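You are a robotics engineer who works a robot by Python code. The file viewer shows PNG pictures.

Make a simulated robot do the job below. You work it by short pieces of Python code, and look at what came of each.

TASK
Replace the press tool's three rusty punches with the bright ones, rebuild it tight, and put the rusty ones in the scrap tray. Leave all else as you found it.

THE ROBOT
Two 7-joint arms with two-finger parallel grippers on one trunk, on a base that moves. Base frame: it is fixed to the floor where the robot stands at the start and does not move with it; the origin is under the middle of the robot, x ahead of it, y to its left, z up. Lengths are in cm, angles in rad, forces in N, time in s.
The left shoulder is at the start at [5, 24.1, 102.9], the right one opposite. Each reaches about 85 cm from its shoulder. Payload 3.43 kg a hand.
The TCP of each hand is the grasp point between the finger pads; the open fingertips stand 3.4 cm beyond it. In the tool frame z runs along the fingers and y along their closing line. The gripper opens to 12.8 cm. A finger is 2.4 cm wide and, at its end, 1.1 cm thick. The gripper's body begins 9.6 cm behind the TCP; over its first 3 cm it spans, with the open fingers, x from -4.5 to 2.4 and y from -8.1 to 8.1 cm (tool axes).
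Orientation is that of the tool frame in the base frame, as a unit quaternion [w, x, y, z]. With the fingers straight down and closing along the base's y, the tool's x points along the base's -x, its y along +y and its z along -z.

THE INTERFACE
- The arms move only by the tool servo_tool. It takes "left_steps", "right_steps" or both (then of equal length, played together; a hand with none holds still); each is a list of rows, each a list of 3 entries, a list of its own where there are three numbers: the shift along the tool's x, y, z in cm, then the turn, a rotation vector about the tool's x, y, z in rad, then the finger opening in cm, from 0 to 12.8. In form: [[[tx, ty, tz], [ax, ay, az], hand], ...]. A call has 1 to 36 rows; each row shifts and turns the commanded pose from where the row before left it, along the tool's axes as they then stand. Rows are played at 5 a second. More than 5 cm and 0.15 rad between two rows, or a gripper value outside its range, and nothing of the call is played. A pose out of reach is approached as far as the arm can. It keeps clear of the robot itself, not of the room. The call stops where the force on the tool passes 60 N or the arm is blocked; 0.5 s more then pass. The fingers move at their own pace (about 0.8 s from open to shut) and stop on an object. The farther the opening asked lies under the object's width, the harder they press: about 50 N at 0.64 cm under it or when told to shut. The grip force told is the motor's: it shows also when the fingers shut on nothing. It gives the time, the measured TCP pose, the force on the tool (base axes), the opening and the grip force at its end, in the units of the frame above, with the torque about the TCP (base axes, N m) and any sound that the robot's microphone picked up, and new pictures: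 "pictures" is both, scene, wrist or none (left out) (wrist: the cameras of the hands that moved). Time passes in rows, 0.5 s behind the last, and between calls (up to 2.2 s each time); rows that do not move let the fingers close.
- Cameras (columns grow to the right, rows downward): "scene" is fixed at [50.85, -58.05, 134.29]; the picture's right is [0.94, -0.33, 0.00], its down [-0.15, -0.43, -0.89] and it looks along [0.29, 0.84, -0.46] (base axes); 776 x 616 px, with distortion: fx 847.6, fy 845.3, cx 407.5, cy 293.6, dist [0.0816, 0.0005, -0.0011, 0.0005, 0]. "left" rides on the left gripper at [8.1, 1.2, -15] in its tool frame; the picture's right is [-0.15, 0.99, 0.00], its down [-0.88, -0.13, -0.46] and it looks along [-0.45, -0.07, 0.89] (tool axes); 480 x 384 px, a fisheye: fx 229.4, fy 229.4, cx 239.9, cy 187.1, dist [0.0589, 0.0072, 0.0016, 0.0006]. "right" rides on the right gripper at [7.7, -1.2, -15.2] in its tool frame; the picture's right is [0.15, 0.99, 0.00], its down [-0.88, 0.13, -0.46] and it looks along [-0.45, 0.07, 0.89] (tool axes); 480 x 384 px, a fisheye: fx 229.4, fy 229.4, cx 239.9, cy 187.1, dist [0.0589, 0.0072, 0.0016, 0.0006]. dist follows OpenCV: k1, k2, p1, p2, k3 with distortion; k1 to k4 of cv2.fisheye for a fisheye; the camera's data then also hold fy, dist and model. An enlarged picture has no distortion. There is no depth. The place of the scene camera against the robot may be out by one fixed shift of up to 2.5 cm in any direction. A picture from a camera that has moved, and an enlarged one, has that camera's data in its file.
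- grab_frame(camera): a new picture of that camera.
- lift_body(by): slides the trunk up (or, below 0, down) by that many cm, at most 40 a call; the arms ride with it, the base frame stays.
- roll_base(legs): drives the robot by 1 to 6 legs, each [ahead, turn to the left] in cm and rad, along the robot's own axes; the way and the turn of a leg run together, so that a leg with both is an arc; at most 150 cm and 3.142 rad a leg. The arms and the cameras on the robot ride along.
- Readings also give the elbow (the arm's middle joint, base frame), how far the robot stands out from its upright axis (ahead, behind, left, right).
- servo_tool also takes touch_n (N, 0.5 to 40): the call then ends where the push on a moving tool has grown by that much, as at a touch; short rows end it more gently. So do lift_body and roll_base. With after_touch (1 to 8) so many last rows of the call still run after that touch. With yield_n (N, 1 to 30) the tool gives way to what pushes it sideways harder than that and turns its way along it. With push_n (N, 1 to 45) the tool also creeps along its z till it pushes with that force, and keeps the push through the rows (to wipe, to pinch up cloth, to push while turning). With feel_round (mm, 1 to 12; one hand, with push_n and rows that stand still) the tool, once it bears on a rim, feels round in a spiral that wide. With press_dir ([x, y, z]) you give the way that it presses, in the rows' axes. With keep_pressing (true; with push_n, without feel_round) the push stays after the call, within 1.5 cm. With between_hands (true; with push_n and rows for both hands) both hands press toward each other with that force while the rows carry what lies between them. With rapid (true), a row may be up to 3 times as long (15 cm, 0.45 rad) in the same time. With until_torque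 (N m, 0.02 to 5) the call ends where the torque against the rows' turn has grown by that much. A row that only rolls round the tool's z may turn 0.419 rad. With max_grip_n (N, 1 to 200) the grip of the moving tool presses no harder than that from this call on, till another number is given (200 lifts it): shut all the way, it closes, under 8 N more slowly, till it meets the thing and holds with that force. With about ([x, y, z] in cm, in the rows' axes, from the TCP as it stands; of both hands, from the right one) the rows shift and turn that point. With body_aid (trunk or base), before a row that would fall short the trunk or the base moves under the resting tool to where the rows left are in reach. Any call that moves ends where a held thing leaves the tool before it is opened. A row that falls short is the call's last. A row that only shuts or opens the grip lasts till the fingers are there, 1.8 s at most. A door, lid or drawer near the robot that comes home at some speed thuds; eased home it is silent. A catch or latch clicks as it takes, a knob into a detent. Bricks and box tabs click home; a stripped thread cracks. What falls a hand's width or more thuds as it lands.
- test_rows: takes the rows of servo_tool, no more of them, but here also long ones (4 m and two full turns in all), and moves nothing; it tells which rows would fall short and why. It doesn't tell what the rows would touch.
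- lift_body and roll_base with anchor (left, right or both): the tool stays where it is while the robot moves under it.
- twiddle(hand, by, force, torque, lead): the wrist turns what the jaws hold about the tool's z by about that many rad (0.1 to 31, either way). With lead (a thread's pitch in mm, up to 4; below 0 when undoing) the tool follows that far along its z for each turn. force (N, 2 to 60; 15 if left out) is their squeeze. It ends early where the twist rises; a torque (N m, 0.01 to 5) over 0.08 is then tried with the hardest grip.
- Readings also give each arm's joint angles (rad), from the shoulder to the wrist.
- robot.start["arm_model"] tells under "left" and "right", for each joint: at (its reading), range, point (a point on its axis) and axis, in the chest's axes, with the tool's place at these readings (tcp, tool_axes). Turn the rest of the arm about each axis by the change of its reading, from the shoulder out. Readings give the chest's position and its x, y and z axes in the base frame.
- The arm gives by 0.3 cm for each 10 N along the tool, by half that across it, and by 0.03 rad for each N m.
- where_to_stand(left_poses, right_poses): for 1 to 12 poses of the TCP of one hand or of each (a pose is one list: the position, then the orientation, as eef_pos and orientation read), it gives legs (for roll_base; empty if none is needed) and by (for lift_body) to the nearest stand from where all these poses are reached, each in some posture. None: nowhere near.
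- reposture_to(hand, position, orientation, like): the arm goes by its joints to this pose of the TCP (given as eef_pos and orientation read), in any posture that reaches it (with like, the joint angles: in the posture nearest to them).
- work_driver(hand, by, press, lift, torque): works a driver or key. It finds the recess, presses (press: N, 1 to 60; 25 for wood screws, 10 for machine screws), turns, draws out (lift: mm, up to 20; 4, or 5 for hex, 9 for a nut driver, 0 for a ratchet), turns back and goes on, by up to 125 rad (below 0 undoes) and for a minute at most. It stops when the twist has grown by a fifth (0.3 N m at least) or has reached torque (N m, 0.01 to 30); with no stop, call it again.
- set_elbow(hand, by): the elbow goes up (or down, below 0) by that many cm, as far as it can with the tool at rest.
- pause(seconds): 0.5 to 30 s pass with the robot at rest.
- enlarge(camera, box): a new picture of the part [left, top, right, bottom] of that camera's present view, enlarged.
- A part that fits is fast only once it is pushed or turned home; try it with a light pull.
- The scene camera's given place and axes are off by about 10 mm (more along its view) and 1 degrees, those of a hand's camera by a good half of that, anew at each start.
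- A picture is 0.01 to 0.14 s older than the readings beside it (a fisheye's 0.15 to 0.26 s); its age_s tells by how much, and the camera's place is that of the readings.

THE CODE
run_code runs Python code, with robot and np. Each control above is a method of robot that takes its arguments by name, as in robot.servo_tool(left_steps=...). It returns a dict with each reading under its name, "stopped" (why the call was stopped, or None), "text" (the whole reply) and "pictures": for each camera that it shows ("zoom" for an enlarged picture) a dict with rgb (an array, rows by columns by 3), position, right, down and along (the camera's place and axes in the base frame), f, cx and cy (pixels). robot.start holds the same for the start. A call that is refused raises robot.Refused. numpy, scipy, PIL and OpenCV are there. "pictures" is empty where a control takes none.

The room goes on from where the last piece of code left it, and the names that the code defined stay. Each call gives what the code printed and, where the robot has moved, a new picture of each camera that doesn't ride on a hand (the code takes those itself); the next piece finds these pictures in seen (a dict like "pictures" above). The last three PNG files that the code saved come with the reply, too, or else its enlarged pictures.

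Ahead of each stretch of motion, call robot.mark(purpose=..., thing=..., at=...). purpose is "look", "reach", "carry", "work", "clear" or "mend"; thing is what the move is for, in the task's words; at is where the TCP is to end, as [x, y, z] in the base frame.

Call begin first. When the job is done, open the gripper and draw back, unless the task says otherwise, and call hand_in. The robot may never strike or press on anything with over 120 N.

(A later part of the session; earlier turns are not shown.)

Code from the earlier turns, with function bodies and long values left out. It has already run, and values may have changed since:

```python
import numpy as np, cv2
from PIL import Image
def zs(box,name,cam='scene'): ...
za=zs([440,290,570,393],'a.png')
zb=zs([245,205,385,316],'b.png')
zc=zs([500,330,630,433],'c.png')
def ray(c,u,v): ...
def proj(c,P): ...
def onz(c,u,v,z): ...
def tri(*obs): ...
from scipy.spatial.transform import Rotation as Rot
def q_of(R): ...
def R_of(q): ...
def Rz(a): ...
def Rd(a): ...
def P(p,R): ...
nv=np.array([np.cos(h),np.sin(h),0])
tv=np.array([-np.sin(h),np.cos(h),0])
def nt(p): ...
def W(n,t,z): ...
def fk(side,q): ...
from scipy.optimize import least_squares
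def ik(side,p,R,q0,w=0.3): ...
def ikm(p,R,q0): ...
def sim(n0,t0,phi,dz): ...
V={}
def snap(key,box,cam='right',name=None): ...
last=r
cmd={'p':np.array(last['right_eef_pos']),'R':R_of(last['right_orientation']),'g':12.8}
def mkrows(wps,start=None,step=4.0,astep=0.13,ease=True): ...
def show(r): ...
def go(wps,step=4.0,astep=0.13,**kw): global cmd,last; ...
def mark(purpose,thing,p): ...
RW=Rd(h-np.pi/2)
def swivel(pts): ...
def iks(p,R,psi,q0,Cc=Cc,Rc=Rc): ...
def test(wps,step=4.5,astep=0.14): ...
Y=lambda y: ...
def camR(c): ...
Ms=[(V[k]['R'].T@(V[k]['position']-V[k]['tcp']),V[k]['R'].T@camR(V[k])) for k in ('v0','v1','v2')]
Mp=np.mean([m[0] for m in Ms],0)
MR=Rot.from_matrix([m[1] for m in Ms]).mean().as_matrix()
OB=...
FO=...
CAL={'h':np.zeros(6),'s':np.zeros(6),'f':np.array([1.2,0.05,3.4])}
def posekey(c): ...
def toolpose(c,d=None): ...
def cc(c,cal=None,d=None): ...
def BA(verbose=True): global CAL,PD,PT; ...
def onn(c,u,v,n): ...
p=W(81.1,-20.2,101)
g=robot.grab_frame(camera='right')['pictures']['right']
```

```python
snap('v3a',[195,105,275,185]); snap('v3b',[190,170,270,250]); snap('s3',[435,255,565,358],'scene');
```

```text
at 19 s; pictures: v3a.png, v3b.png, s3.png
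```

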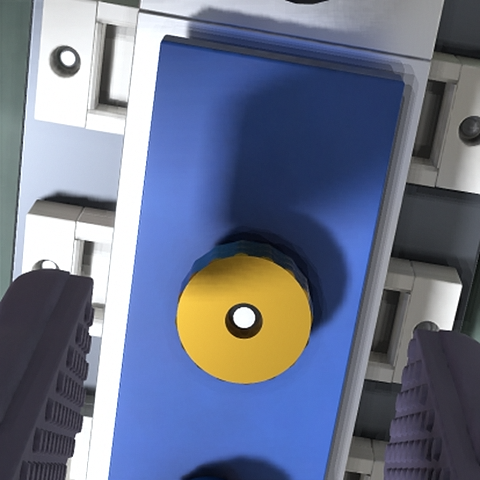

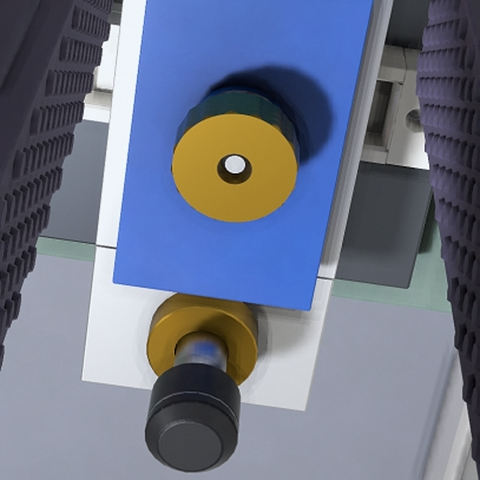

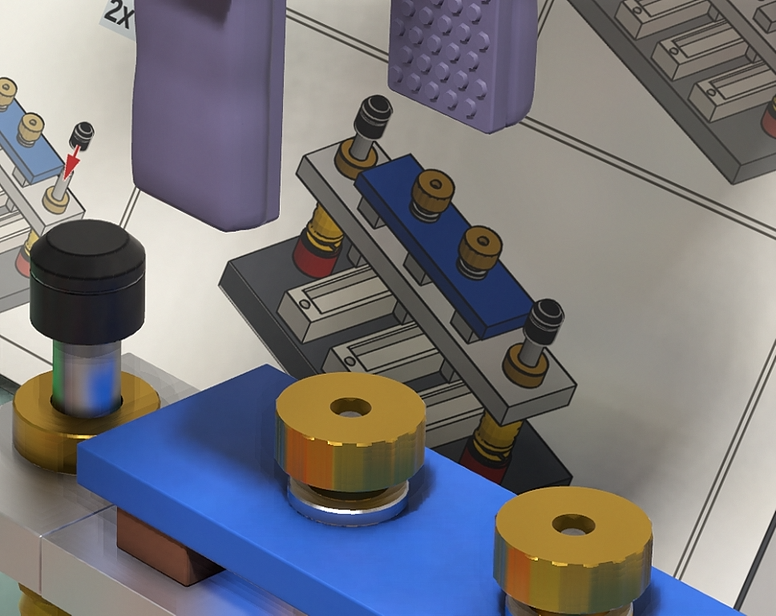

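```python
snap('v3c',[195,55,295,145]); snap('s3b',[390,290,520,420],'scene'); snap('s3c',[500,355,640,515],'scene');
```

```text
at 19 s; pictures: v3c.png, s3b.png, s3c.png
```

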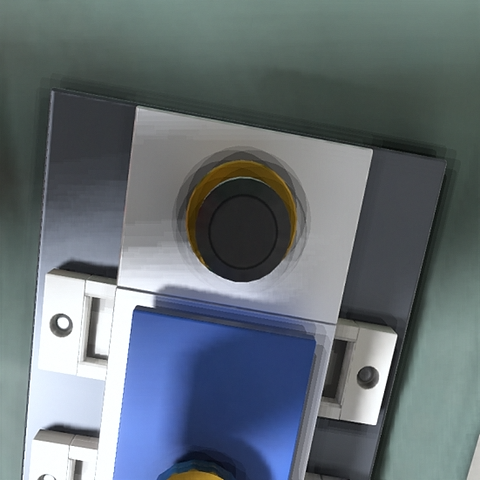

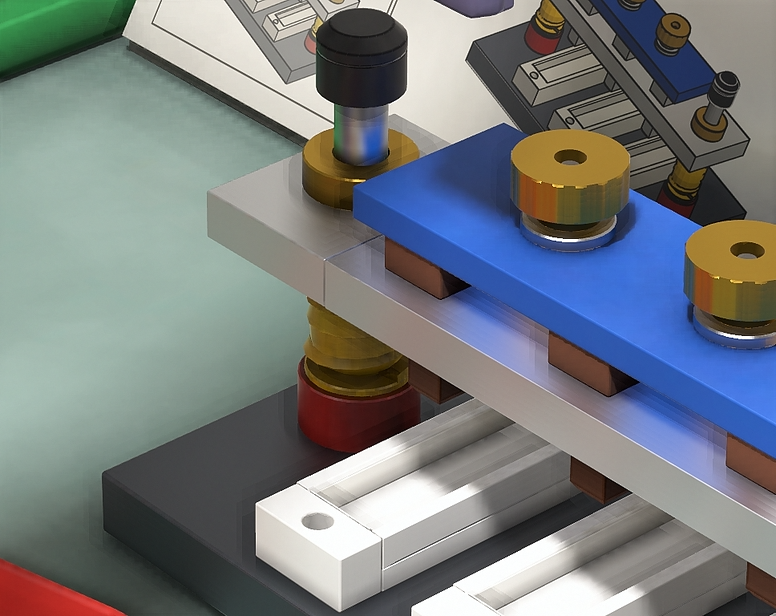

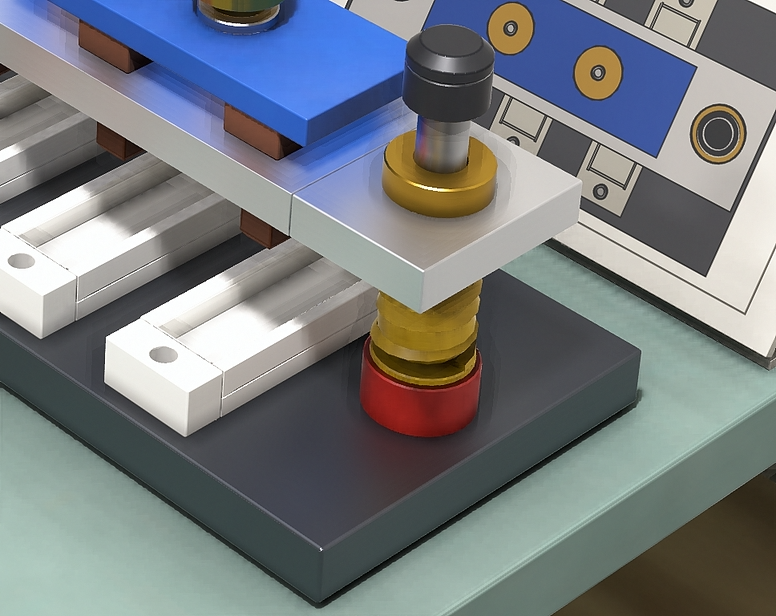

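```python
OB['base_t'].update(v3c=(52,91),s3b=(103,473))
OB['up_t'].update(v3c=(136,107),s3b=(207,191))
OB['die1'].update(v3c=(61,325),v3a=(65.5,60),s3b=(317.5,521))
OB['blue1t'].update(v3a=(161,43),v3c=(134,311),s3b=(354,186))
OB['blue2t']=dict(za=(237,155),s3b=(503,123),v3a=(403,82),v3c=(315,341))
OB['blue3t']=dict(za=(645,574),zc=(291,335),s3c=(305,120),v3b=(113,283))
OB['upR1']=dict(zc=(471,568),s3c=(423,272),v3b=(81,380))
OB['upR2']=dict(zc=(716,428),s3c=(581,181),v3b=(304,411))
OB['baseR2']=dict(s3c=(641,349),v3b=(410,288))
OB['nutL']=dict(za=(320.5,198.5),s3=(350.5,407),s3b=(570.5,157),v3a=(244.5,320))
OB['nutR']=dict(za=(543.5,316),s3=(573.5,524.5),zc=(188.5,77),v3b=(235,168))
OB['capL'].update(v3c=(243,231))
OB['capR']=dict(zc=(512,211),v3b=(187,446))
FO+= [('v3a',1,-1,4.5,93,279),('v3a',1,1,4.5,414,329),('s3',1,1,4.5,389,90),('s3',-1,1,4.5,491,134),('s3',-1,-1,4.5,279,220)]
BA()
def dist(a,b): return np.linalg.norm(np.array(a)-np.array(b))
zb_=PT['blue1t'][2]
b4=onz(cc(V['v3b']),311,310,zb_); print('blue4',nt(b4))
zn=PT['nutL'][2]
print('nut dia',dist(onz(cc(V['v3a']),176.5,316,zn),onz(cc(V['v3a']),312,322,zn)),'hole',dist(onz(cc(V['v3a']),225.5,320,zn),onz(cc(V['v3a']),263.5,321,zn)))
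def onvert(c,u,v,P0):
    o,d=ray(c,u,v); dh=d[:2]/np.linalg.norm(d[:2]); s=((P0[:2]-o[:2])@dh)/np.linalg.norm(d[:2]); return o+s*d
cs=cc(V['za']); dh=(PT['nutL']-cs['position'])[:2]; dh=np.r_[dh/np.linalg.norm(dh),0]
print('nut front top/bot',onvert(cs,320,234,PT['nutL']-1.2*dh),onvert(cs,320,282,PT['nutL']-1.2*dh))
print('washer top/bot',onvert(cs,318,305,PT['nutL']-1.0*dh),onvert(cs,318,317,PT['nutL']-1.0*dh))
for k,uvs in dict(za=[(87,340),(157,378),(293,457),(370,500)],zc=[(163,349),(246,397)]).items():
    for uv in uvs: print('head bottom',nt(onz(cc(V[k]),*uv,PT['up_t'][2])))
```

```text
cal {'h': array([-0.339,  0.485,  0.681,  0.007, -0.003, -0.012]), 's': array([ 0.313, -0.397, -0.997,  0.011,  0.008, -0.009]), 'f': array([1.179, 0.11 , 3.39 ])}
sd [0.042 0.048 0.062 0.002 0.002 0.002 0.211 0.22  0.261 0.003 0.002 0.002 0.009 0.013 0.05 ]
rms 0.7737350620494251
[('B3t', 'v1', [2.6, -1.9]), ('fing', 's2f', [0.2, -2.3]), ('fing', 'v3a', [2.9, -0.2]), ('fing', 's3', [-2.8, -0.9]), ('fing', 's3', [-1.7, 2.7]), ('fing', 's3', [-2.9, 0.9])]
B1 [85.546 20.885 82.408]
B1t [85.569 20.902 85.525]
B2t [90.484 20.878 85.573]
B2 [90.493 20.882 82.41 ]
B3t [85.624 33.828 85.563]
B3 [85.622 33.871 82.347]
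base_t [ 75.102 -12.253  83.817]
base_b [ 75.16  -12.192  82.13 ]
up_t [ 78.042 -12.379  90.039]
up_b [ 78.081 -12.491  88.709]
die1 [ 76.127 -18.345  85.239]
die2 [ 76.098 -23.35   85.264]
blue1t [ 78.627 -16.588  91.761]
blue1b [ 78.632 -16.59   91.002]
capL [ 80.789 -14.335  93.939]
blue2t [ 82.97  -16.577  91.748]
blue3t [ 78.572 -30.11   91.754]
upR1 [ 77.975 -34.294  90.097]
upR2 [ 83.485 -34.312  90.133]
baseR2 [ 86.559 -34.486  83.936]
nutL [ 80.796 -20.821  93.453]
nutR [ 80.775 -25.813  93.465]
capR [ 80.689 -32.318  94.124]
[ 59.167  45.528 127.58 ] [ 0.015 -0.005  0.007 -0.    -0.001  0.   ]
[ 63.978  33.827 127.55 ] [-0.021  0.023 -0.004  0.001  0.001  0.001]
[ 77.595   2.742 103.98 ] [ 0.027 -0.03  -0.025 -0.001 -0.001  0.   ]
[ 80.846 -20.192 101.18 ] [-0.02   0.011  0.023  0.001  0.001 -0.001]
blue4 [ 82.998 -30.132  91.761]
nut dia 2.4374689799099154 hole 0.6836269249815818
nut front top/bot [82.631  5.818 93.452] [82.658  5.805 92.565]
washer top/bot [82.731  5.992 92.02 ] [82.737  5.989 91.795]
head bottom [ 78.759 -17.458  90.039]
head bottom [ 78.816 -19.136  90.039]
head bottom [ 78.812 -22.386  90.039]
head bottom [ 78.846 -24.113  90.039]
head bottom [ 78.821 -27.38   90.039]
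head bottom [ 78.823 -29.116  90.039]
at 19 s; pictures: none, as the robot has not moved
```

```python
NL=PT['nutL'].copy();NR=PT['nutR'].copy()
def err(p): return np.array(last['right_eef_pos'])-p
off=np.array(last['right_eef_pos'])-cmd['p']
tgt=np.r_[NL[:2],95.7]
mark('reach','left knurled nut',tgt)
r=go([(tgt-off+[0,0,2.5],RW,4.0,2),(tgt-off,RW,3.8,3)])
print('err',nt(err(tgt)))
snap('v4',[195,135,275,215]); snap('s4',[435,275,565,378],'scene');
```

```text
t 20.8 ntz [ 80.797 -20.969  95.77 ] rot(n,t,z) [-0.002  0.006 -0.001] F [0.924 0.525 0.1  ] T [-0.029 -0.022  0.04 ] w 3.76 gf 0.0 stop None
   cmd [ 81.051 -20.829  95.52 ] q [2.337, 1.778, -2.012, 1.319, -1.796, 1.838, -1.47] chest [12.23, 29.04, 115.78]
    ["right joints allow a turn about the tool's z of: [4.538, -1.396]"]
err [ 0.001 -0.148  0.07 ]
at 21 s; pictures: scene, v4.png, s4.png
```

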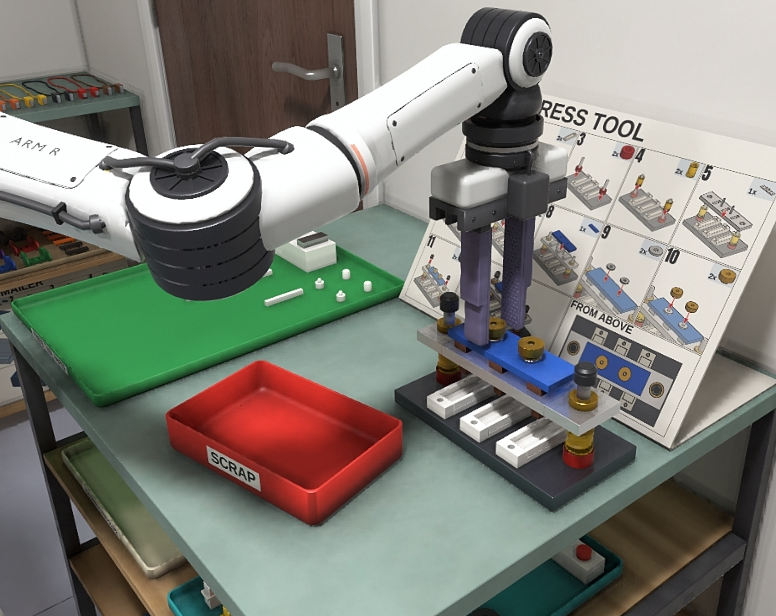

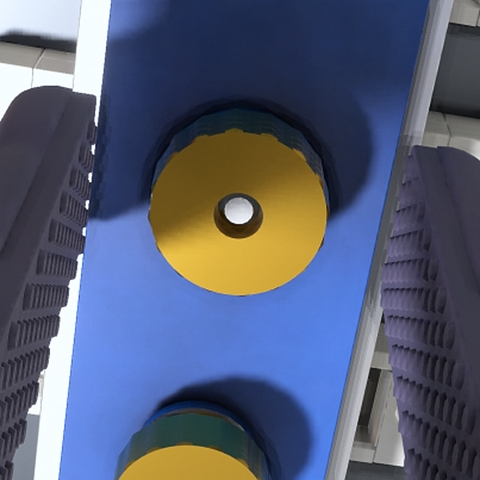

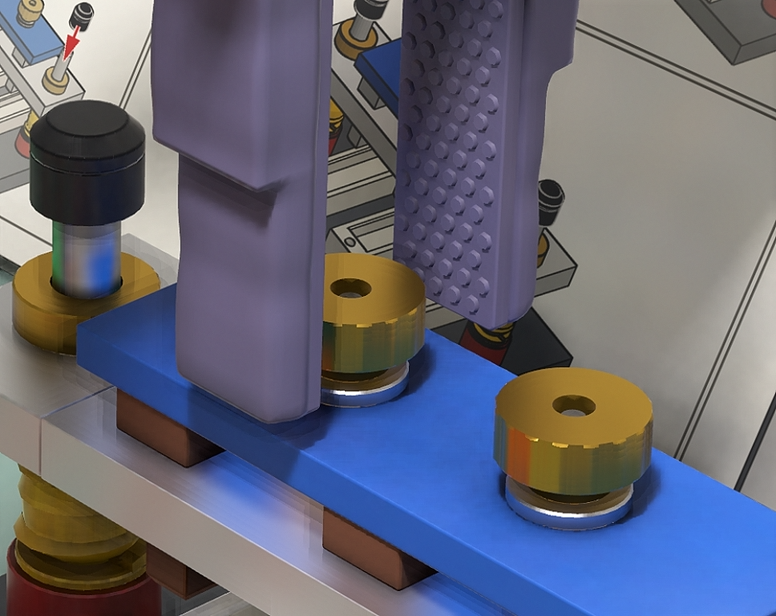

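```python
OB['nutL'].update(v4=(238.5,215.5),s4=(350,288))
FO+= [('v4',1,-1,3.8,96,96),('v4',1,1,3.8,412,146),('s4',-1,1,3.8,497,329),('s4',-1,-1,3.8,320,409)]
BA(False); print(CAL)
def intool(k,Pw):
    tp,tR=toolpose(V[k],PD.get(posekey(V[k]))); return tR.T@(Pw-tp)
print(nt(PT['nutL']),intool('v4',PT['nutL']),PD[posekey(V['v4'])])
print(intool('v4',onz(cc(V['v4'],d=PD[posekey(V['v4'])]),238.5,215.5,PT['nutL'][2])))
```

```text
{'h': array([-0.332,  0.484,  0.666,  0.007, -0.002, -0.011]), 's': array([ 0.22 , -0.54 , -1.052,  0.012,  0.009, -0.009]), 'f': array([1.183, 0.123, 3.39 ])}
[ 80.764 -20.84   93.413] [ 0.136 -0.075  2.403] [ 0.047  0.015  0.046 -0.    -0.     0.   ]
[ 0.131 -0.071  2.403]
at 21 s; pictures: none, as the robot has not moved
```

```python
def rel(dn=0,dt=0,dz=0): return cmd['p']+W(dn,dt,dz)
def yawed(a): return Rz(a)@cmd['R']
mark('reach','left knurled nut',tgt)
r=go([(rel(-0.06,0.13,-0.03),Rot.from_rotvec(-0.004*tv).as_matrix()@cmd['R'],3.0,2),(None,None,0.0,1),(None,None,0.0,2)])
mark('work','left knurled nut',tgt)
r=go([(None,yawed(0.04),0.0,2)])
r=go([(None,yawed(0.06),0.0,2)])
r=go([(None,yawed(0.1),0.0,2)])
snap('s5',[435,275,565,378],'scene');
```

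```text
t 22.2 ntz [ 80.744 -20.94   95.56 ] rot(n,t,z) [-0.007 -0.     0.   ] F [ 0.209 -0.92   1.2  ] T [0.029 0.053 0.04 ] w 2.35 gf 49.6 stop None
   cmd [ 80.991 -20.699  95.49 ] q [2.334, 1.787, -2.009, 1.337, -1.803, 1.834, -1.463] chest [12.22, 29.04, 115.78]
    ['right_mean force: [0.47, -0.46, 1.14]', "right joints allow a turn about the tool's z of: [4.538, -1.396]"]
t 22.8 ntz [ 80.766 -20.937  95.57 ] rot(n,t,z) [-0.003  0.     0.028] F [ 0.164  0.472 -0.5  ] T [ 0.016 -0.016 -0.25 ] w 2.36 gf 49.7 stop None
   cmd [ 80.991 -20.699  95.49 ] q [2.33, 1.787, -2.007, 1.333, -1.798, 1.834, -1.489] chest [12.23, 29.04, 115.78]
    ["right joints allow a turn about the tool's z of: [4.538, -1.396]"]
t 23.5 ntz [ 80.776 -20.941  95.57 ] rot(n,t,z) [-0.003  0.     0.091] F [-0.05  -1.359  0.8  ] T [-0.034  0.054 -0.19 ] w 2.35 gf 50.0 stop None
   cmd [ 80.991 -20.699  95.49 ] q [2.32, 1.785, -2.0, 1.333, -1.794, 1.831, -1.555] chest [12.22, 29.03, 115.78]
    ["right joints allow a turn about the tool's z of: [4.538, -1.396]"]
t 24.2 ntz [ 80.779 -20.931  95.57 ] rot(n,t,z) [-0.002 -0.001  0.19 ] F [ 0.312 -0.32  -0.6  ] T [ 0.022  0.003 -0.13 ] w 2.35 gf 49.8 stop None
   cmd [ 80.991 -20.699  95.49 ] q [2.306, 1.784, -1.991, 1.333, -1.789, 1.827, -1.655] chest [12.23, 29.04, 115.78]
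    ["right joints allow a turn about the tool's z of: [4.712, -1.222]"]
at 24 s; pictures: scene, s5.png
```

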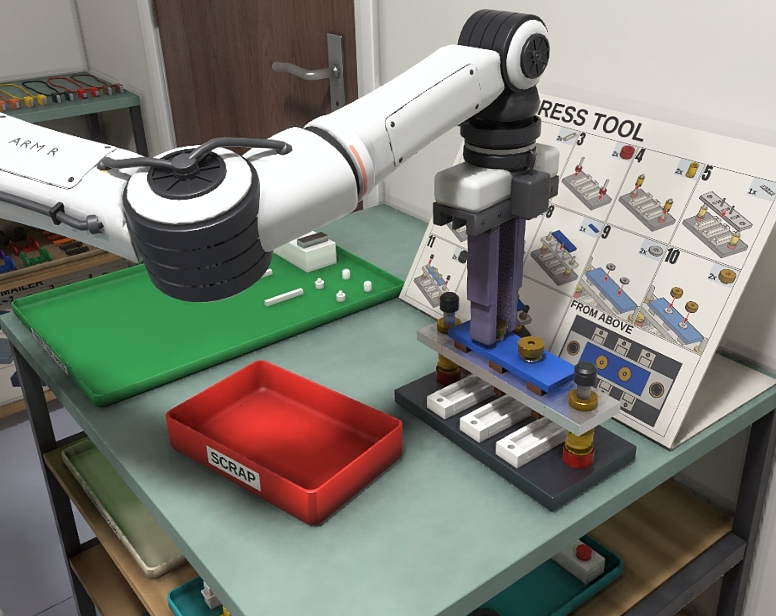

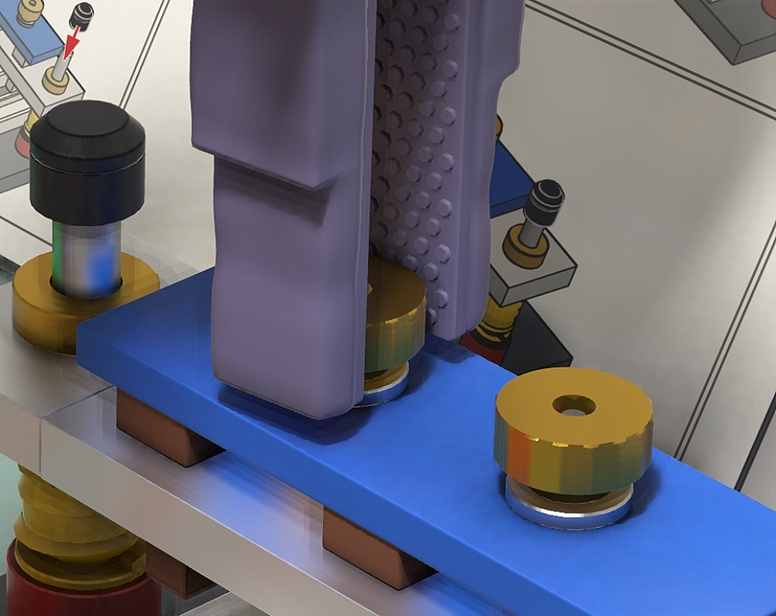

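```python
def tw(**kw):
    global last,cmd
    r=robot.twiddle(hand='right',**kw); last=r
    cmd={'p':np.array(r['right_eef_pos']),'R':R_of(r['right_orientation']),'g':r['right_gripper_width']}
    show(r); return r
r=tw(by=-12.6,force=20,lead=-1.0)
snap('s6',[435,275,565,378],'scene'); snap('v6',[195,135,275,215]);
```

```text
t 86.3 ntz [ 80.78  -20.836  95.77 ] rot(n,t,z) [0.    0.    0.224] F [0.127 0.062 0.2  ] T [-0.016 -0.016  0.02 ] w 3.77 gf 0.0 stop None
   cmd [ 80.78  -20.836  95.77 ] q [0.798, 1.833, -0.937, 1.332, -1.365, 1.494, -1.686] chest [12.23, 29.04, 115.78]
    ['right_mean force: [-0.22, 0.13, 0.06]', 'fingers rolled: -12.601', 'strokes: 6']
at 86 s; pictures: scene, s6.png, v6.png
```

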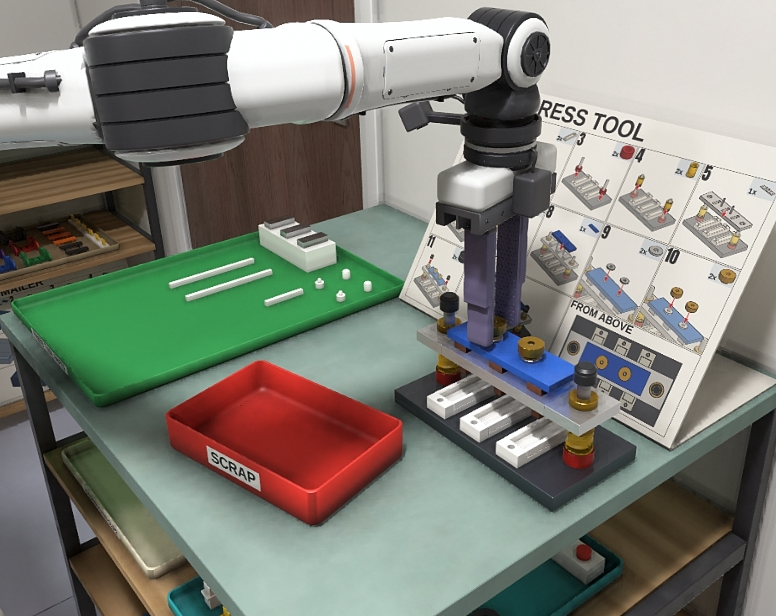

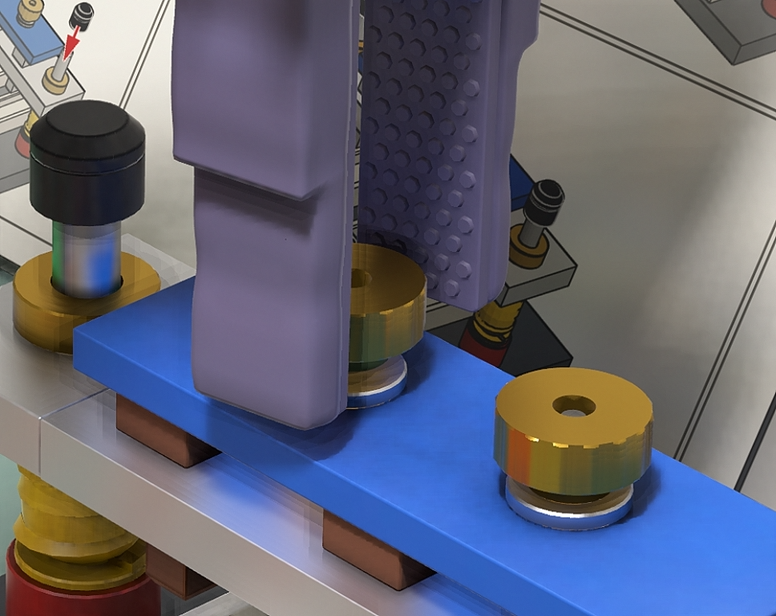

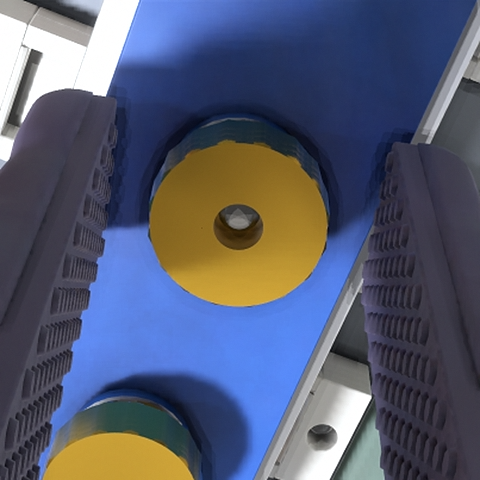

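```python
def px2tool(k,u,v,zt_):
    c=cc(V[k]);tp,tR=toolpose(V[k]);o,d=ray(c,u,v);o=tR.T@(o-tp);d=tR.T@d
    return o+d*(zt_-o[2])/d[2]
print(px2tool('v6',238.5,227.5,95.77+.02-93.615))
def raw(rows,**kw):
    global last,cmd
    r=robot.servo_tool(right_steps=rows,**kw); last=r
    if r['stopped'] or any(k in kw for k in('push_n','yield_n')):
        cmd={'p':np.array(r['right_eef_pos']),'R':R_of(r['right_orientation']),'g':rows[-1][2]}
    else:
        p=cmd['p'].copy();R=cmd['R'].copy()
        for s,a_,g in rows: p=p+R@np.array(s);R=R@Rot.from_rotvec(a_).as_matrix()
        cmd={'p':p,'R':R,'g':rows[-1][2]}
    show(r); return r
def roll(a_,g,dz=0):
    n=int(np.ceil(abs(a_)/0.41)); return [[[0,0,dz/n],[0,0,a_/n],g] for i in range(n)]
Z=[0,0,0]
mark('work','left knurled nut',last['right_eef_pos'])
r=raw(roll(2.55-last['right_joint angles'][6],3.2))
snap('v7',[195,135,275,215]);
```

```text
[ 0.053 -0.052  2.175]
t 89.1 ntz [ 80.859 -20.885  95.89 ] rot(n,t,z) [-0.006 -0.001  2.274] F [ 0.341 -0.542  1.2  ] T [0.007 0.019 0.02 ] w 3.16 gf 0.1 stop None
   cmd [ 80.78  -20.836  95.77 ] q [0.548, 1.895, -0.82, 1.335, -1.243, 1.4, 2.52] chest [12.23, 29.04, 115.75]
    ["right joints allow a turn about the tool's z of: [0.524, -5.411]"]
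at 89 s; pictures: scene, v7.png
```

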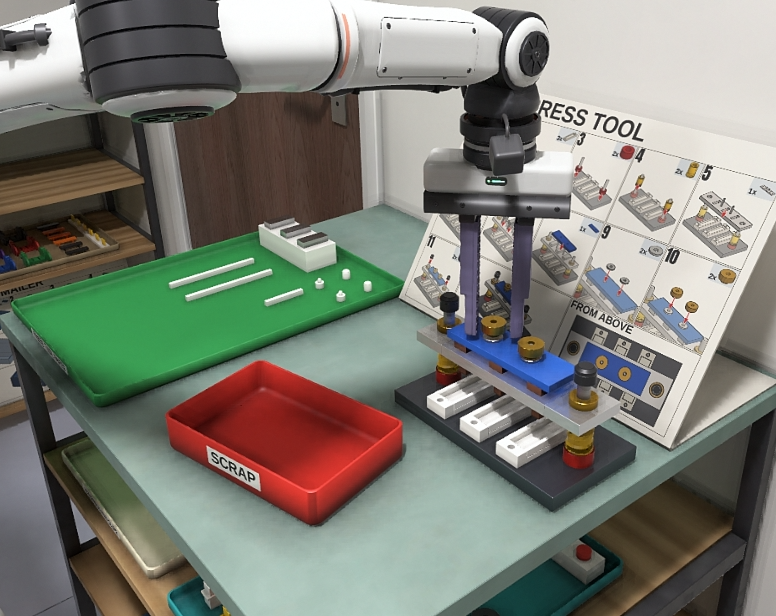

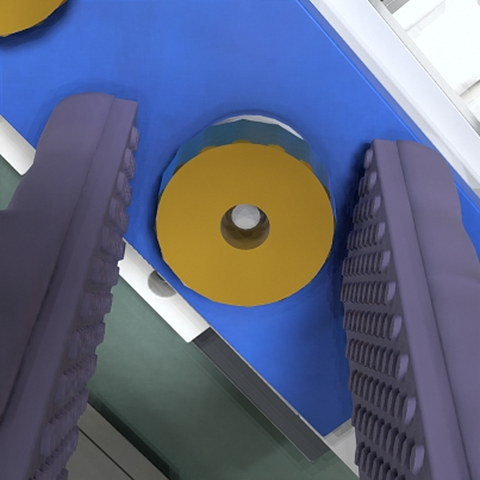

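```python
print(px2tool('v7',245,227.5,95.89-93.615))
G=2.0
rows=[[Z,Z,G]]+roll(-5.2,G,-0.083)+[[[0,0,-0.12],Z,G],[Z,Z,G],[Z,Z,G],[Z,Z,G]]
try: r=raw(rows)
except robot.Refused as e: print('refused',e)
snap('s7',[435,275,565,378],'scene');
```

```text
[0.024 0.039 2.275]
t 93.0 ntz [ 80.797 -20.789  95.85 ] rot(n,t,z) [ 0.004 -0.002  1.19 ] F [-0.185  0.382 -2.9  ] T [0.016 0.016 0.03 ] w 2.33 gf 24.5 stop None
   cmd [ 80.78  -20.836  95.973] q [0.808, 1.829, -0.941, 1.326, -1.367, 1.503, -2.656] chest [12.21, 29.05, 115.95]
    ['right_mean force: [-0.29, 0.88, -1.51]', "right joints allow a turn about the tool's z of: [6.283, -0.349]"]
at 93 s; pictures: scene, s7.png
```

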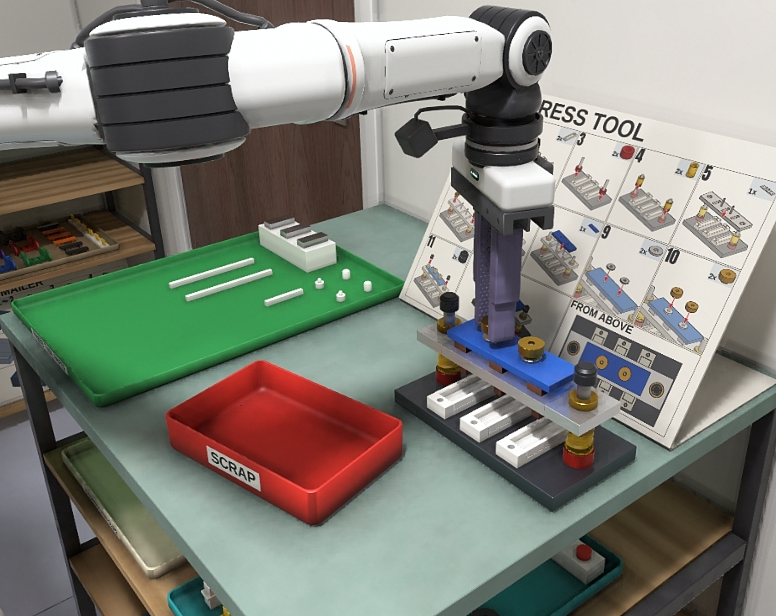

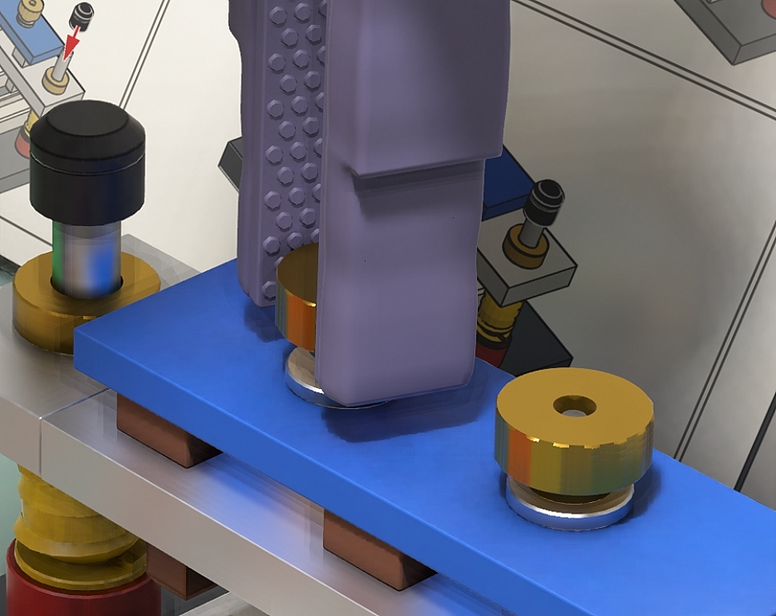

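```python
def mf(r): return np.array(r.get('right_mean force',r['right_wrist_force']))
def undo_strokes(n,prev,pull=0.22,A=5.2):
    for i in range(n):
        rows=[[Z,Z,3.1]]+roll(A,3.1,prev)+[[Z,Z,G]]+roll(-A,G,-A/(2*np.pi)*0.1)+[[[0,0,-pull],Z,G]]+[[Z,Z,G]]*4
        r=raw(rows); prev=pull
        if r['stopped'] or mf(r)[2]>-1.3: print('free?');return True
    return False
undo_strokes(5,0.12)
snap('s8',[435,275,565,378],'scene'); snap('v8',[195,135,275,215]);
```

```text
t 101.0 ntz [ 80.746 -20.782  95.89 ] rot(n,t,z) [ 0.001 -0.005  1.194] F [-0.016  1.17  -6.   ] T [0.004 0.073 0.03 ] w 2.33 gf 27.6 stop None
   cmd [ 80.78  -20.836  96.156] q [0.798, 1.836, -0.93, 1.333, -1.363, 1.501, -2.656] chest [12.31, 29.17, 115.64]
    ['right_mean force: [-0.43, 0.55, -6.36]', "right joints allow a turn about the tool's z of: [6.283, -0.349]"]
t 109.7 ntz [ 80.946 -20.937  96.33 ] rot(n,t,z) [-0.001 -0.006  1.188] F [-0.004 -0.316 -0.1  ] T [-0.013 -0.006  0.01 ] w 2.33 gf 29.1 stop None
   cmd [ 80.78  -20.836  96.239] q [0.764, 1.841, -0.89, 1.321, -1.356, 1.511, -2.66] chest [12.06, 29.1, 115.66]
    ['right_mean force: [-0.16, 0.29, -0.25]', "right joints allow a turn about the tool's z of: [5.76, -0.349]"]
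free?
at 110 s; pictures: scene, s8.png, v8.png
```

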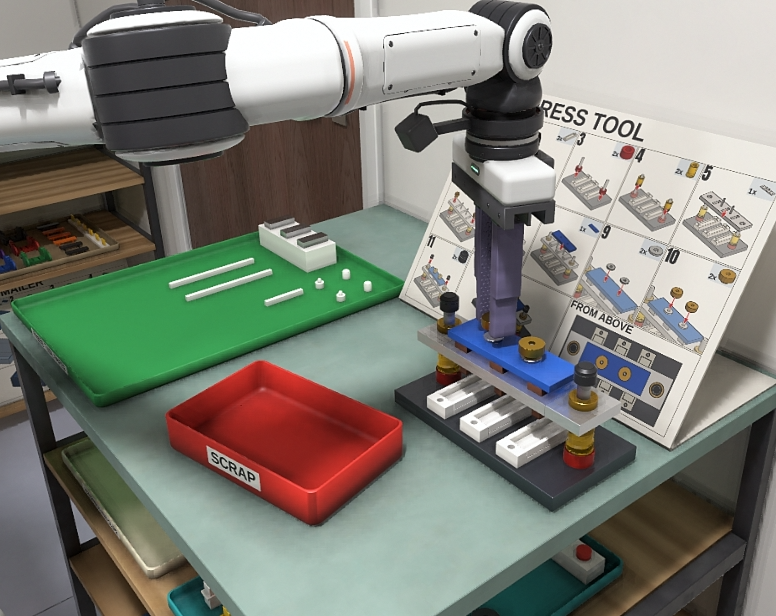

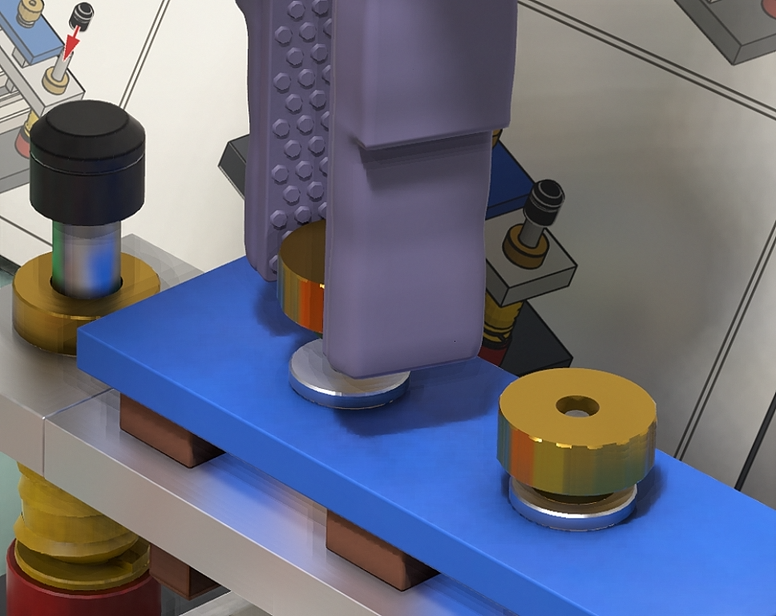

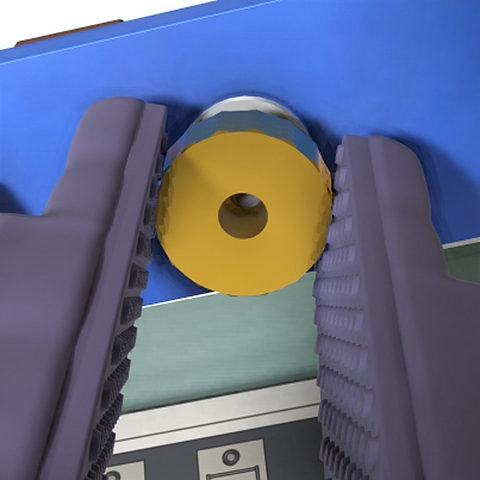

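```python
NA=W(72,-7.0,0); NB=W(72,-1.5,0)
mark('carry','left knurled nut',NA+[0,0,86])
r=go([(rel(dz=1.2),None,G,3)],touch_n=5)
if not r['stopped']:
    r=go([(rel(dz=1.5),None,G,1),(W(77,-17,99),Rz(0.8)@RW,G),(W(72.5,-9,94),Rz(0.15)@RW,G),(NA+[0,0,89],RW,G),(NA+[0,0,86.8],RW,G,2)],step=3.5)
snap('s9',[435,275,565,378],'scene'); snap('v9',[195,135,275,215]); snap('s9b',[320,310,450,413],'scene');
```

```text
t 110.7 ntz [ 80.741 -20.95   97.48 ] rot(n,t,z) [-0.001 -0.006  1.188] F [ 0.226  0.345 -1.   ] T [ 0.006 -0.044  0.02 ] w 2.33 gf 28.1 stop None
   cmd [ 80.78  -20.836  97.439] q [0.764, 1.845, -0.86, 1.318, -1.36, 1.543, -2.66] chest [12.06, 29.1, 115.66]
    ["right joints allow a turn about the tool's z of: [5.76, -0.349]"]
t 113.8 ntz [71.819 -7.128 86.86 ] rot(n,t,z) [ 0.001 -0.002  0.006] F [-0.669 -0.402 -0.1  ] T [-0.006  0.044  0.02 ] w 2.33 gf 27.7 stop None
   cmd [72.  -7.  86.8] q [0.67, 1.929, -1.093, 1.986, -1.452, 1.107, -0.918] chest [12.15, 29.1, 115.71]
    ["right joints allow a turn about the tool's z of: [3.84, -2.094]"]
at 114 s; pictures: scene, s9.png, v9.png, s9b.png
```

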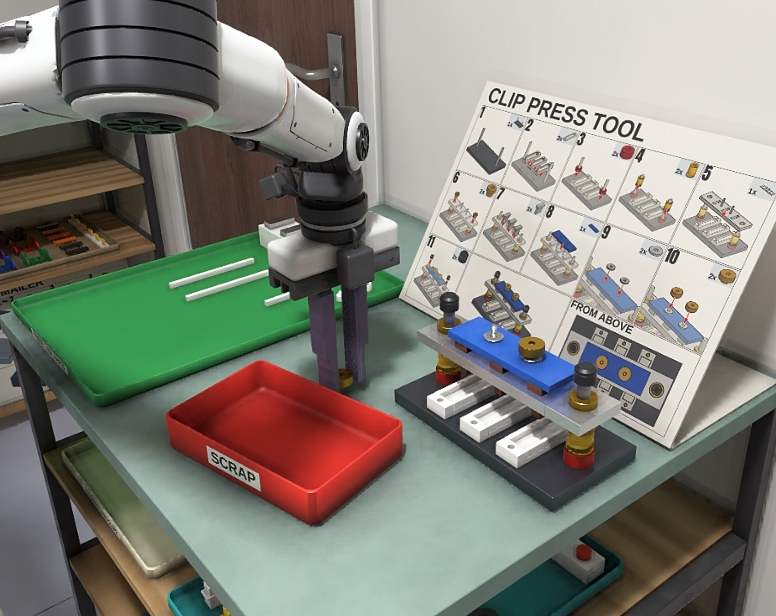

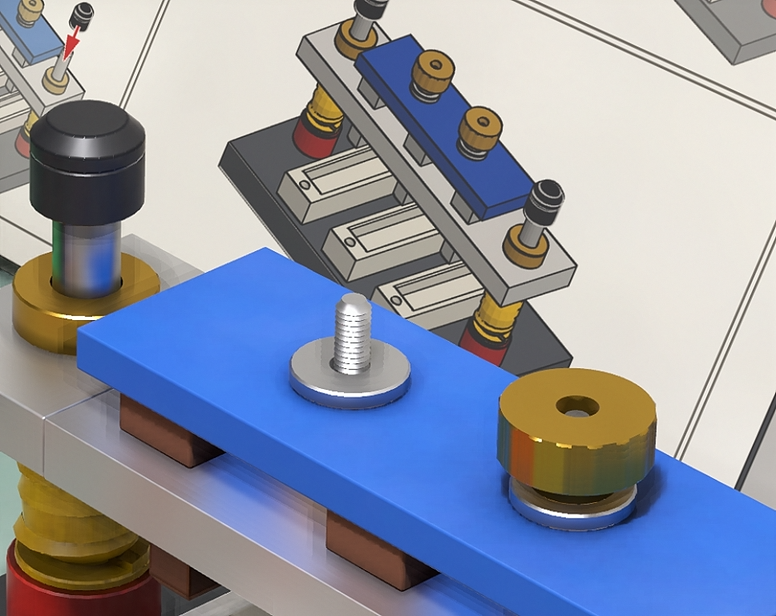

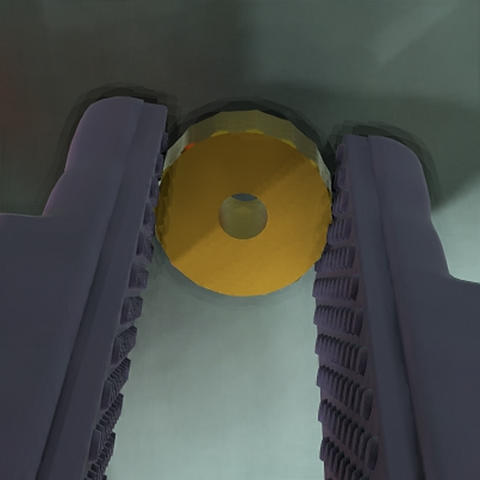

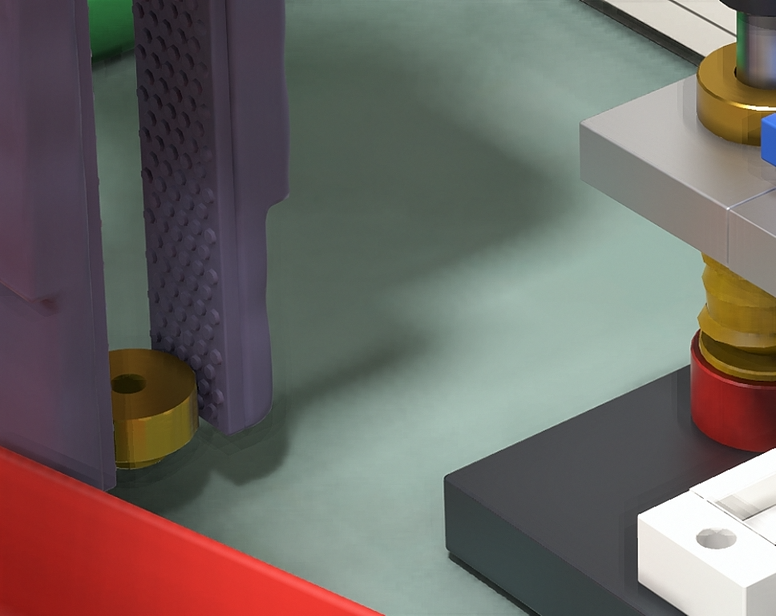

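```python
r=go([(rel(dz=-1.4),None,G,9)],touch_n=2.5)
NA_tcp=np.array(r['right_eef_pos']); NA_R=R_of(r['right_orientation'])
print(nt(NA_tcp))
if r['stopped']:
    mark('clear','left knurled nut',NA_tcp+[0,0,3])
    r=go([(None,None,3.6,1)])
    snap('v10',[195,135,275,215])
    # right nut, as it stands now
    NR=onz(cc(V['s9']),577.5,406,PT['nutR'][2]); print(nt(NR),nt(PT['nutR']))
    tgt=np.r_[NR[:2],95.6]
    mark('reach','right knurled nut',tgt)
    r=go([(rel(dz=3),None,3.6,2),(W(72.5,-10,96),RW,3.8),(W(76,-19,99.3),RW,3.8),(tgt+W(0,0.5,3.2),RW,3.8),(tgt+[0,0,1.5],RW,3.8),(tgt,RW,3.6,2)],step=3.5)
    print('err',nt(err(tgt)))
    snap('v11',[195,135,275,215]); snap('s11',[470,295,600,398],'scene');
```

```text
t 116.1 ntz [72.086 -7.03  85.73 ] rot(n,t,z) [ 0.001 -0.002  0.006] F [ 0.057 -0.444  0.1  ] T [0.003 0.009 0.01 ] w 2.33 gf 28.2 stop stopped in row 9 (right hand): the force on the tool changed by as much as was asked; the commanded pose now lies on the row's line, as far along as the tool got
   cmd [72.086 -7.03  85.73 ] q [0.656, 1.908, -1.105, 1.976, -1.473, 1.086, -0.909] chest [12.15, 29.1, 115.71]
    ["right joints allow a turn about the tool's z of: [3.84, -2.094]", "stopped in row 9 (right hand): the force on the tool changed by as much as was asked; the commanded pose now lies on the row's line, as far along as the tool got"]
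[72.086 -7.03  85.73 ]
t 116.8 ntz [72.092 -7.043 85.73 ] rot(n,t,z) [ 0.001 -0.002  0.006] F [ 0.176 -1.014  0.   ] T [ 0.01   0.028 -0.02 ] w 3.62 gf 0.1 stop None
   cmd [72.086 -7.03  85.73 ] q [0.656, 1.908, -1.105, 1.976, -1.473, 1.086, -0.909] chest [12.15, 29.1, 115.71]
    ['right_mean force: [0.18, 0.08, -0.06]', "right joints allow a turn about the tool's z of: [3.84, -2.094]"]
[ 80.772 -25.892  93.418] [ 80.741 -25.838  93.418]
t 120.4 ntz [ 80.791 -26.007  95.65 ] rot(n,t,z) [ 0.002 -0.006 -0.001] F [ 1.01 -0.14  0.  ] T [0.019 0.025 0.01 ] w 3.61 gf 0.1 stop None
   cmd [ 80.772 -25.892  95.6  ] q [0.656, 1.859, -0.916, 1.166, -1.265, 1.442, -1.646] chest [12.15, 29.1, 115.71]
    ["right joints allow a turn about the tool's z of: [4.712, -1.222]"]
err [ 0.018 -0.116  0.05 ]
at 120 s; pictures: scene, v10.png, v11.png, s11.png
```

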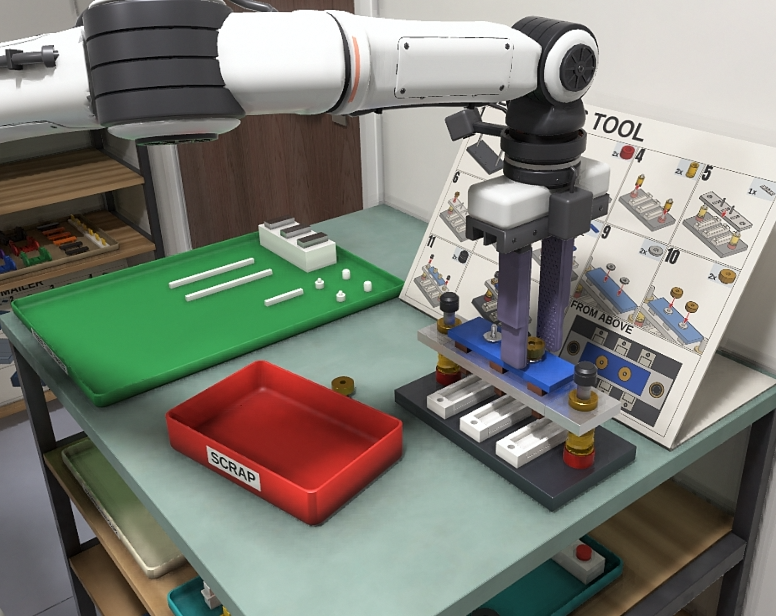

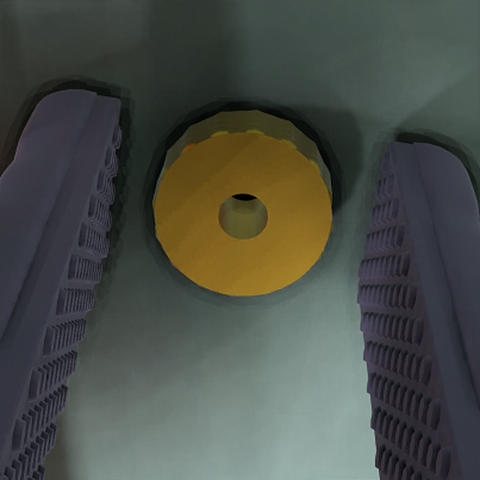

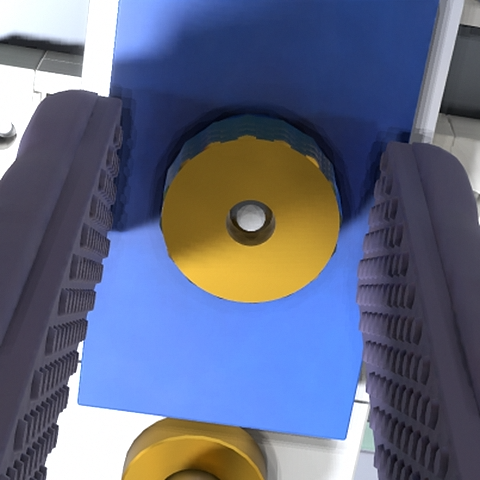

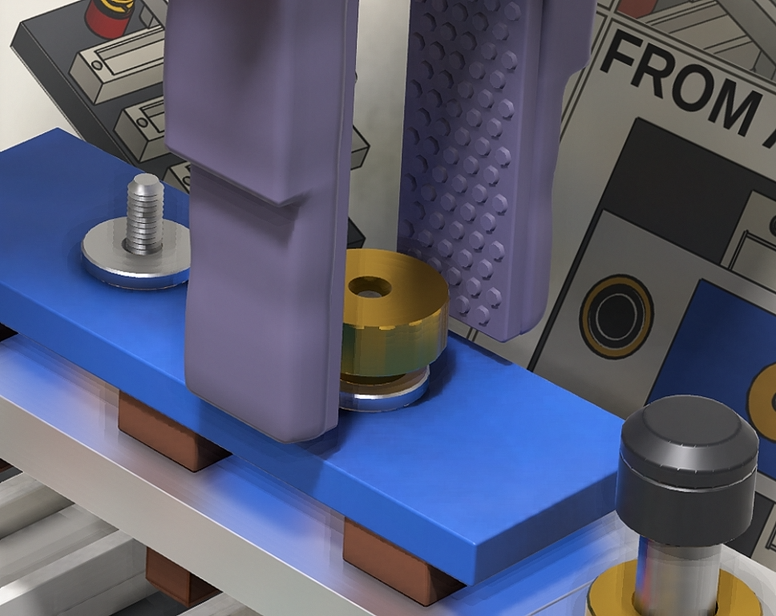

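```python
e=px2tool('v11',251,222,95.65-93.42); print(e)
mark('work','right knurled nut',tgt)
A0=2.55-last['right_joint angles'][6]
rows=[[[float(e[0])*0.7,float(e[1])*0.7,0],Z,3.2]]+roll(A0,3.2)+[[Z,Z,0.0]]+[[Z,[0,0,-0.15],0.0]]+roll(-5.05,0.0,-0.083)+[[Z,Z,0.0]]*2
r=raw(rows)
snap('s12',[470,295,600,398],'scene');
def undo_plain(n,A=5.2):
    for i in range(n):
        r=raw([[Z,Z,3.1]]+roll(A,3.1)+[[Z,Z,G]]+roll(-A,G,-A/(2*np.pi)*0.1)+[[Z,Z,G]]*2)
        if r['stopped']: return False
    return True
if not r['stopped'] and undo_plain(3):
    snap('s13',[470,295,600,398],'scene');
```

```text
[0.137 0.106 2.23 ]
t 127.1 ntz [ 80.731 -25.753  95.79 ] rot(n,t,z) [0.    0.    0.999] F [-0.234 -0.977  0.   ] T [-0.012  0.025  0.01 ] w 2.32 gf 50.2 stop None
   cmd [ 80.846 -25.796  95.683] q [0.728, 1.84, -0.937, 1.166, -1.311, 1.477, -2.634] chest [12.15, 29.1, 115.69]
    ['right_mean force: [0.03, -0.09, 0.4]', "right joints allow a turn about the tool's z of: [5.76, -0.349]"]
t 134.5 ntz [ 80.589 -25.704  95.84 ] rot(n,t,z) [-0.001  0.002  1.003] F [ 0.415  0.279 -0.7  ] T [-0.034  0.054 -0.01 ] w 2.33 gf 23.8 stop None
   cmd [ 80.846 -25.796  95.766] q [0.728, 1.838, -0.93, 1.162, -1.316, 1.484, -2.639] chest [12.15, 29.1, 115.7]
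    ['right_mean force: [0.09, 0.75, 0.58]', "right joints allow a turn about the tool's z of: [5.76, -0.349]"]
t 142.2 ntz [ 80.983 -25.788  95.71 ] rot(n,t,z) [-0.003 -0.002  1.005] F [ 1.182 -1.47  -0.1  ] T [-0.001 -0.095  0.   ] w 2.33 gf 24.5 stop None
   cmd [ 80.846 -25.796  95.849] q [0.75, 1.833, -0.937, 1.161, -1.33, 1.492, -2.635] chest [12.27, 29.08, 115.76]
    ['right_mean force: [2.07, -1.28, 0.09]', "right joints allow a turn about the tool's z of: [5.76, -0.349]"]
t 149.2 ntz [ 80.714 -25.832  95.98 ] rot(n,t,z) [-0.002 -0.001  1.005] F [-1.614 -0.073 -0.5  ] T [-0.019  0.007  0.   ] w 2.33 gf 24.5 stop None
   cmd [ 80.846 -25.796  95.931] q [0.73, 1.838, -0.922, 1.159, -1.319, 1.494, -2.639] chest [12.13, 29.11, 115.73]
    ['right_mean force: [-0.61, -0.65, 0.16]', "right joints allow a turn about the tool's z of: [5.76, -0.349]"]
at 149 s; pictures: scene, s12.png, s13.png
```

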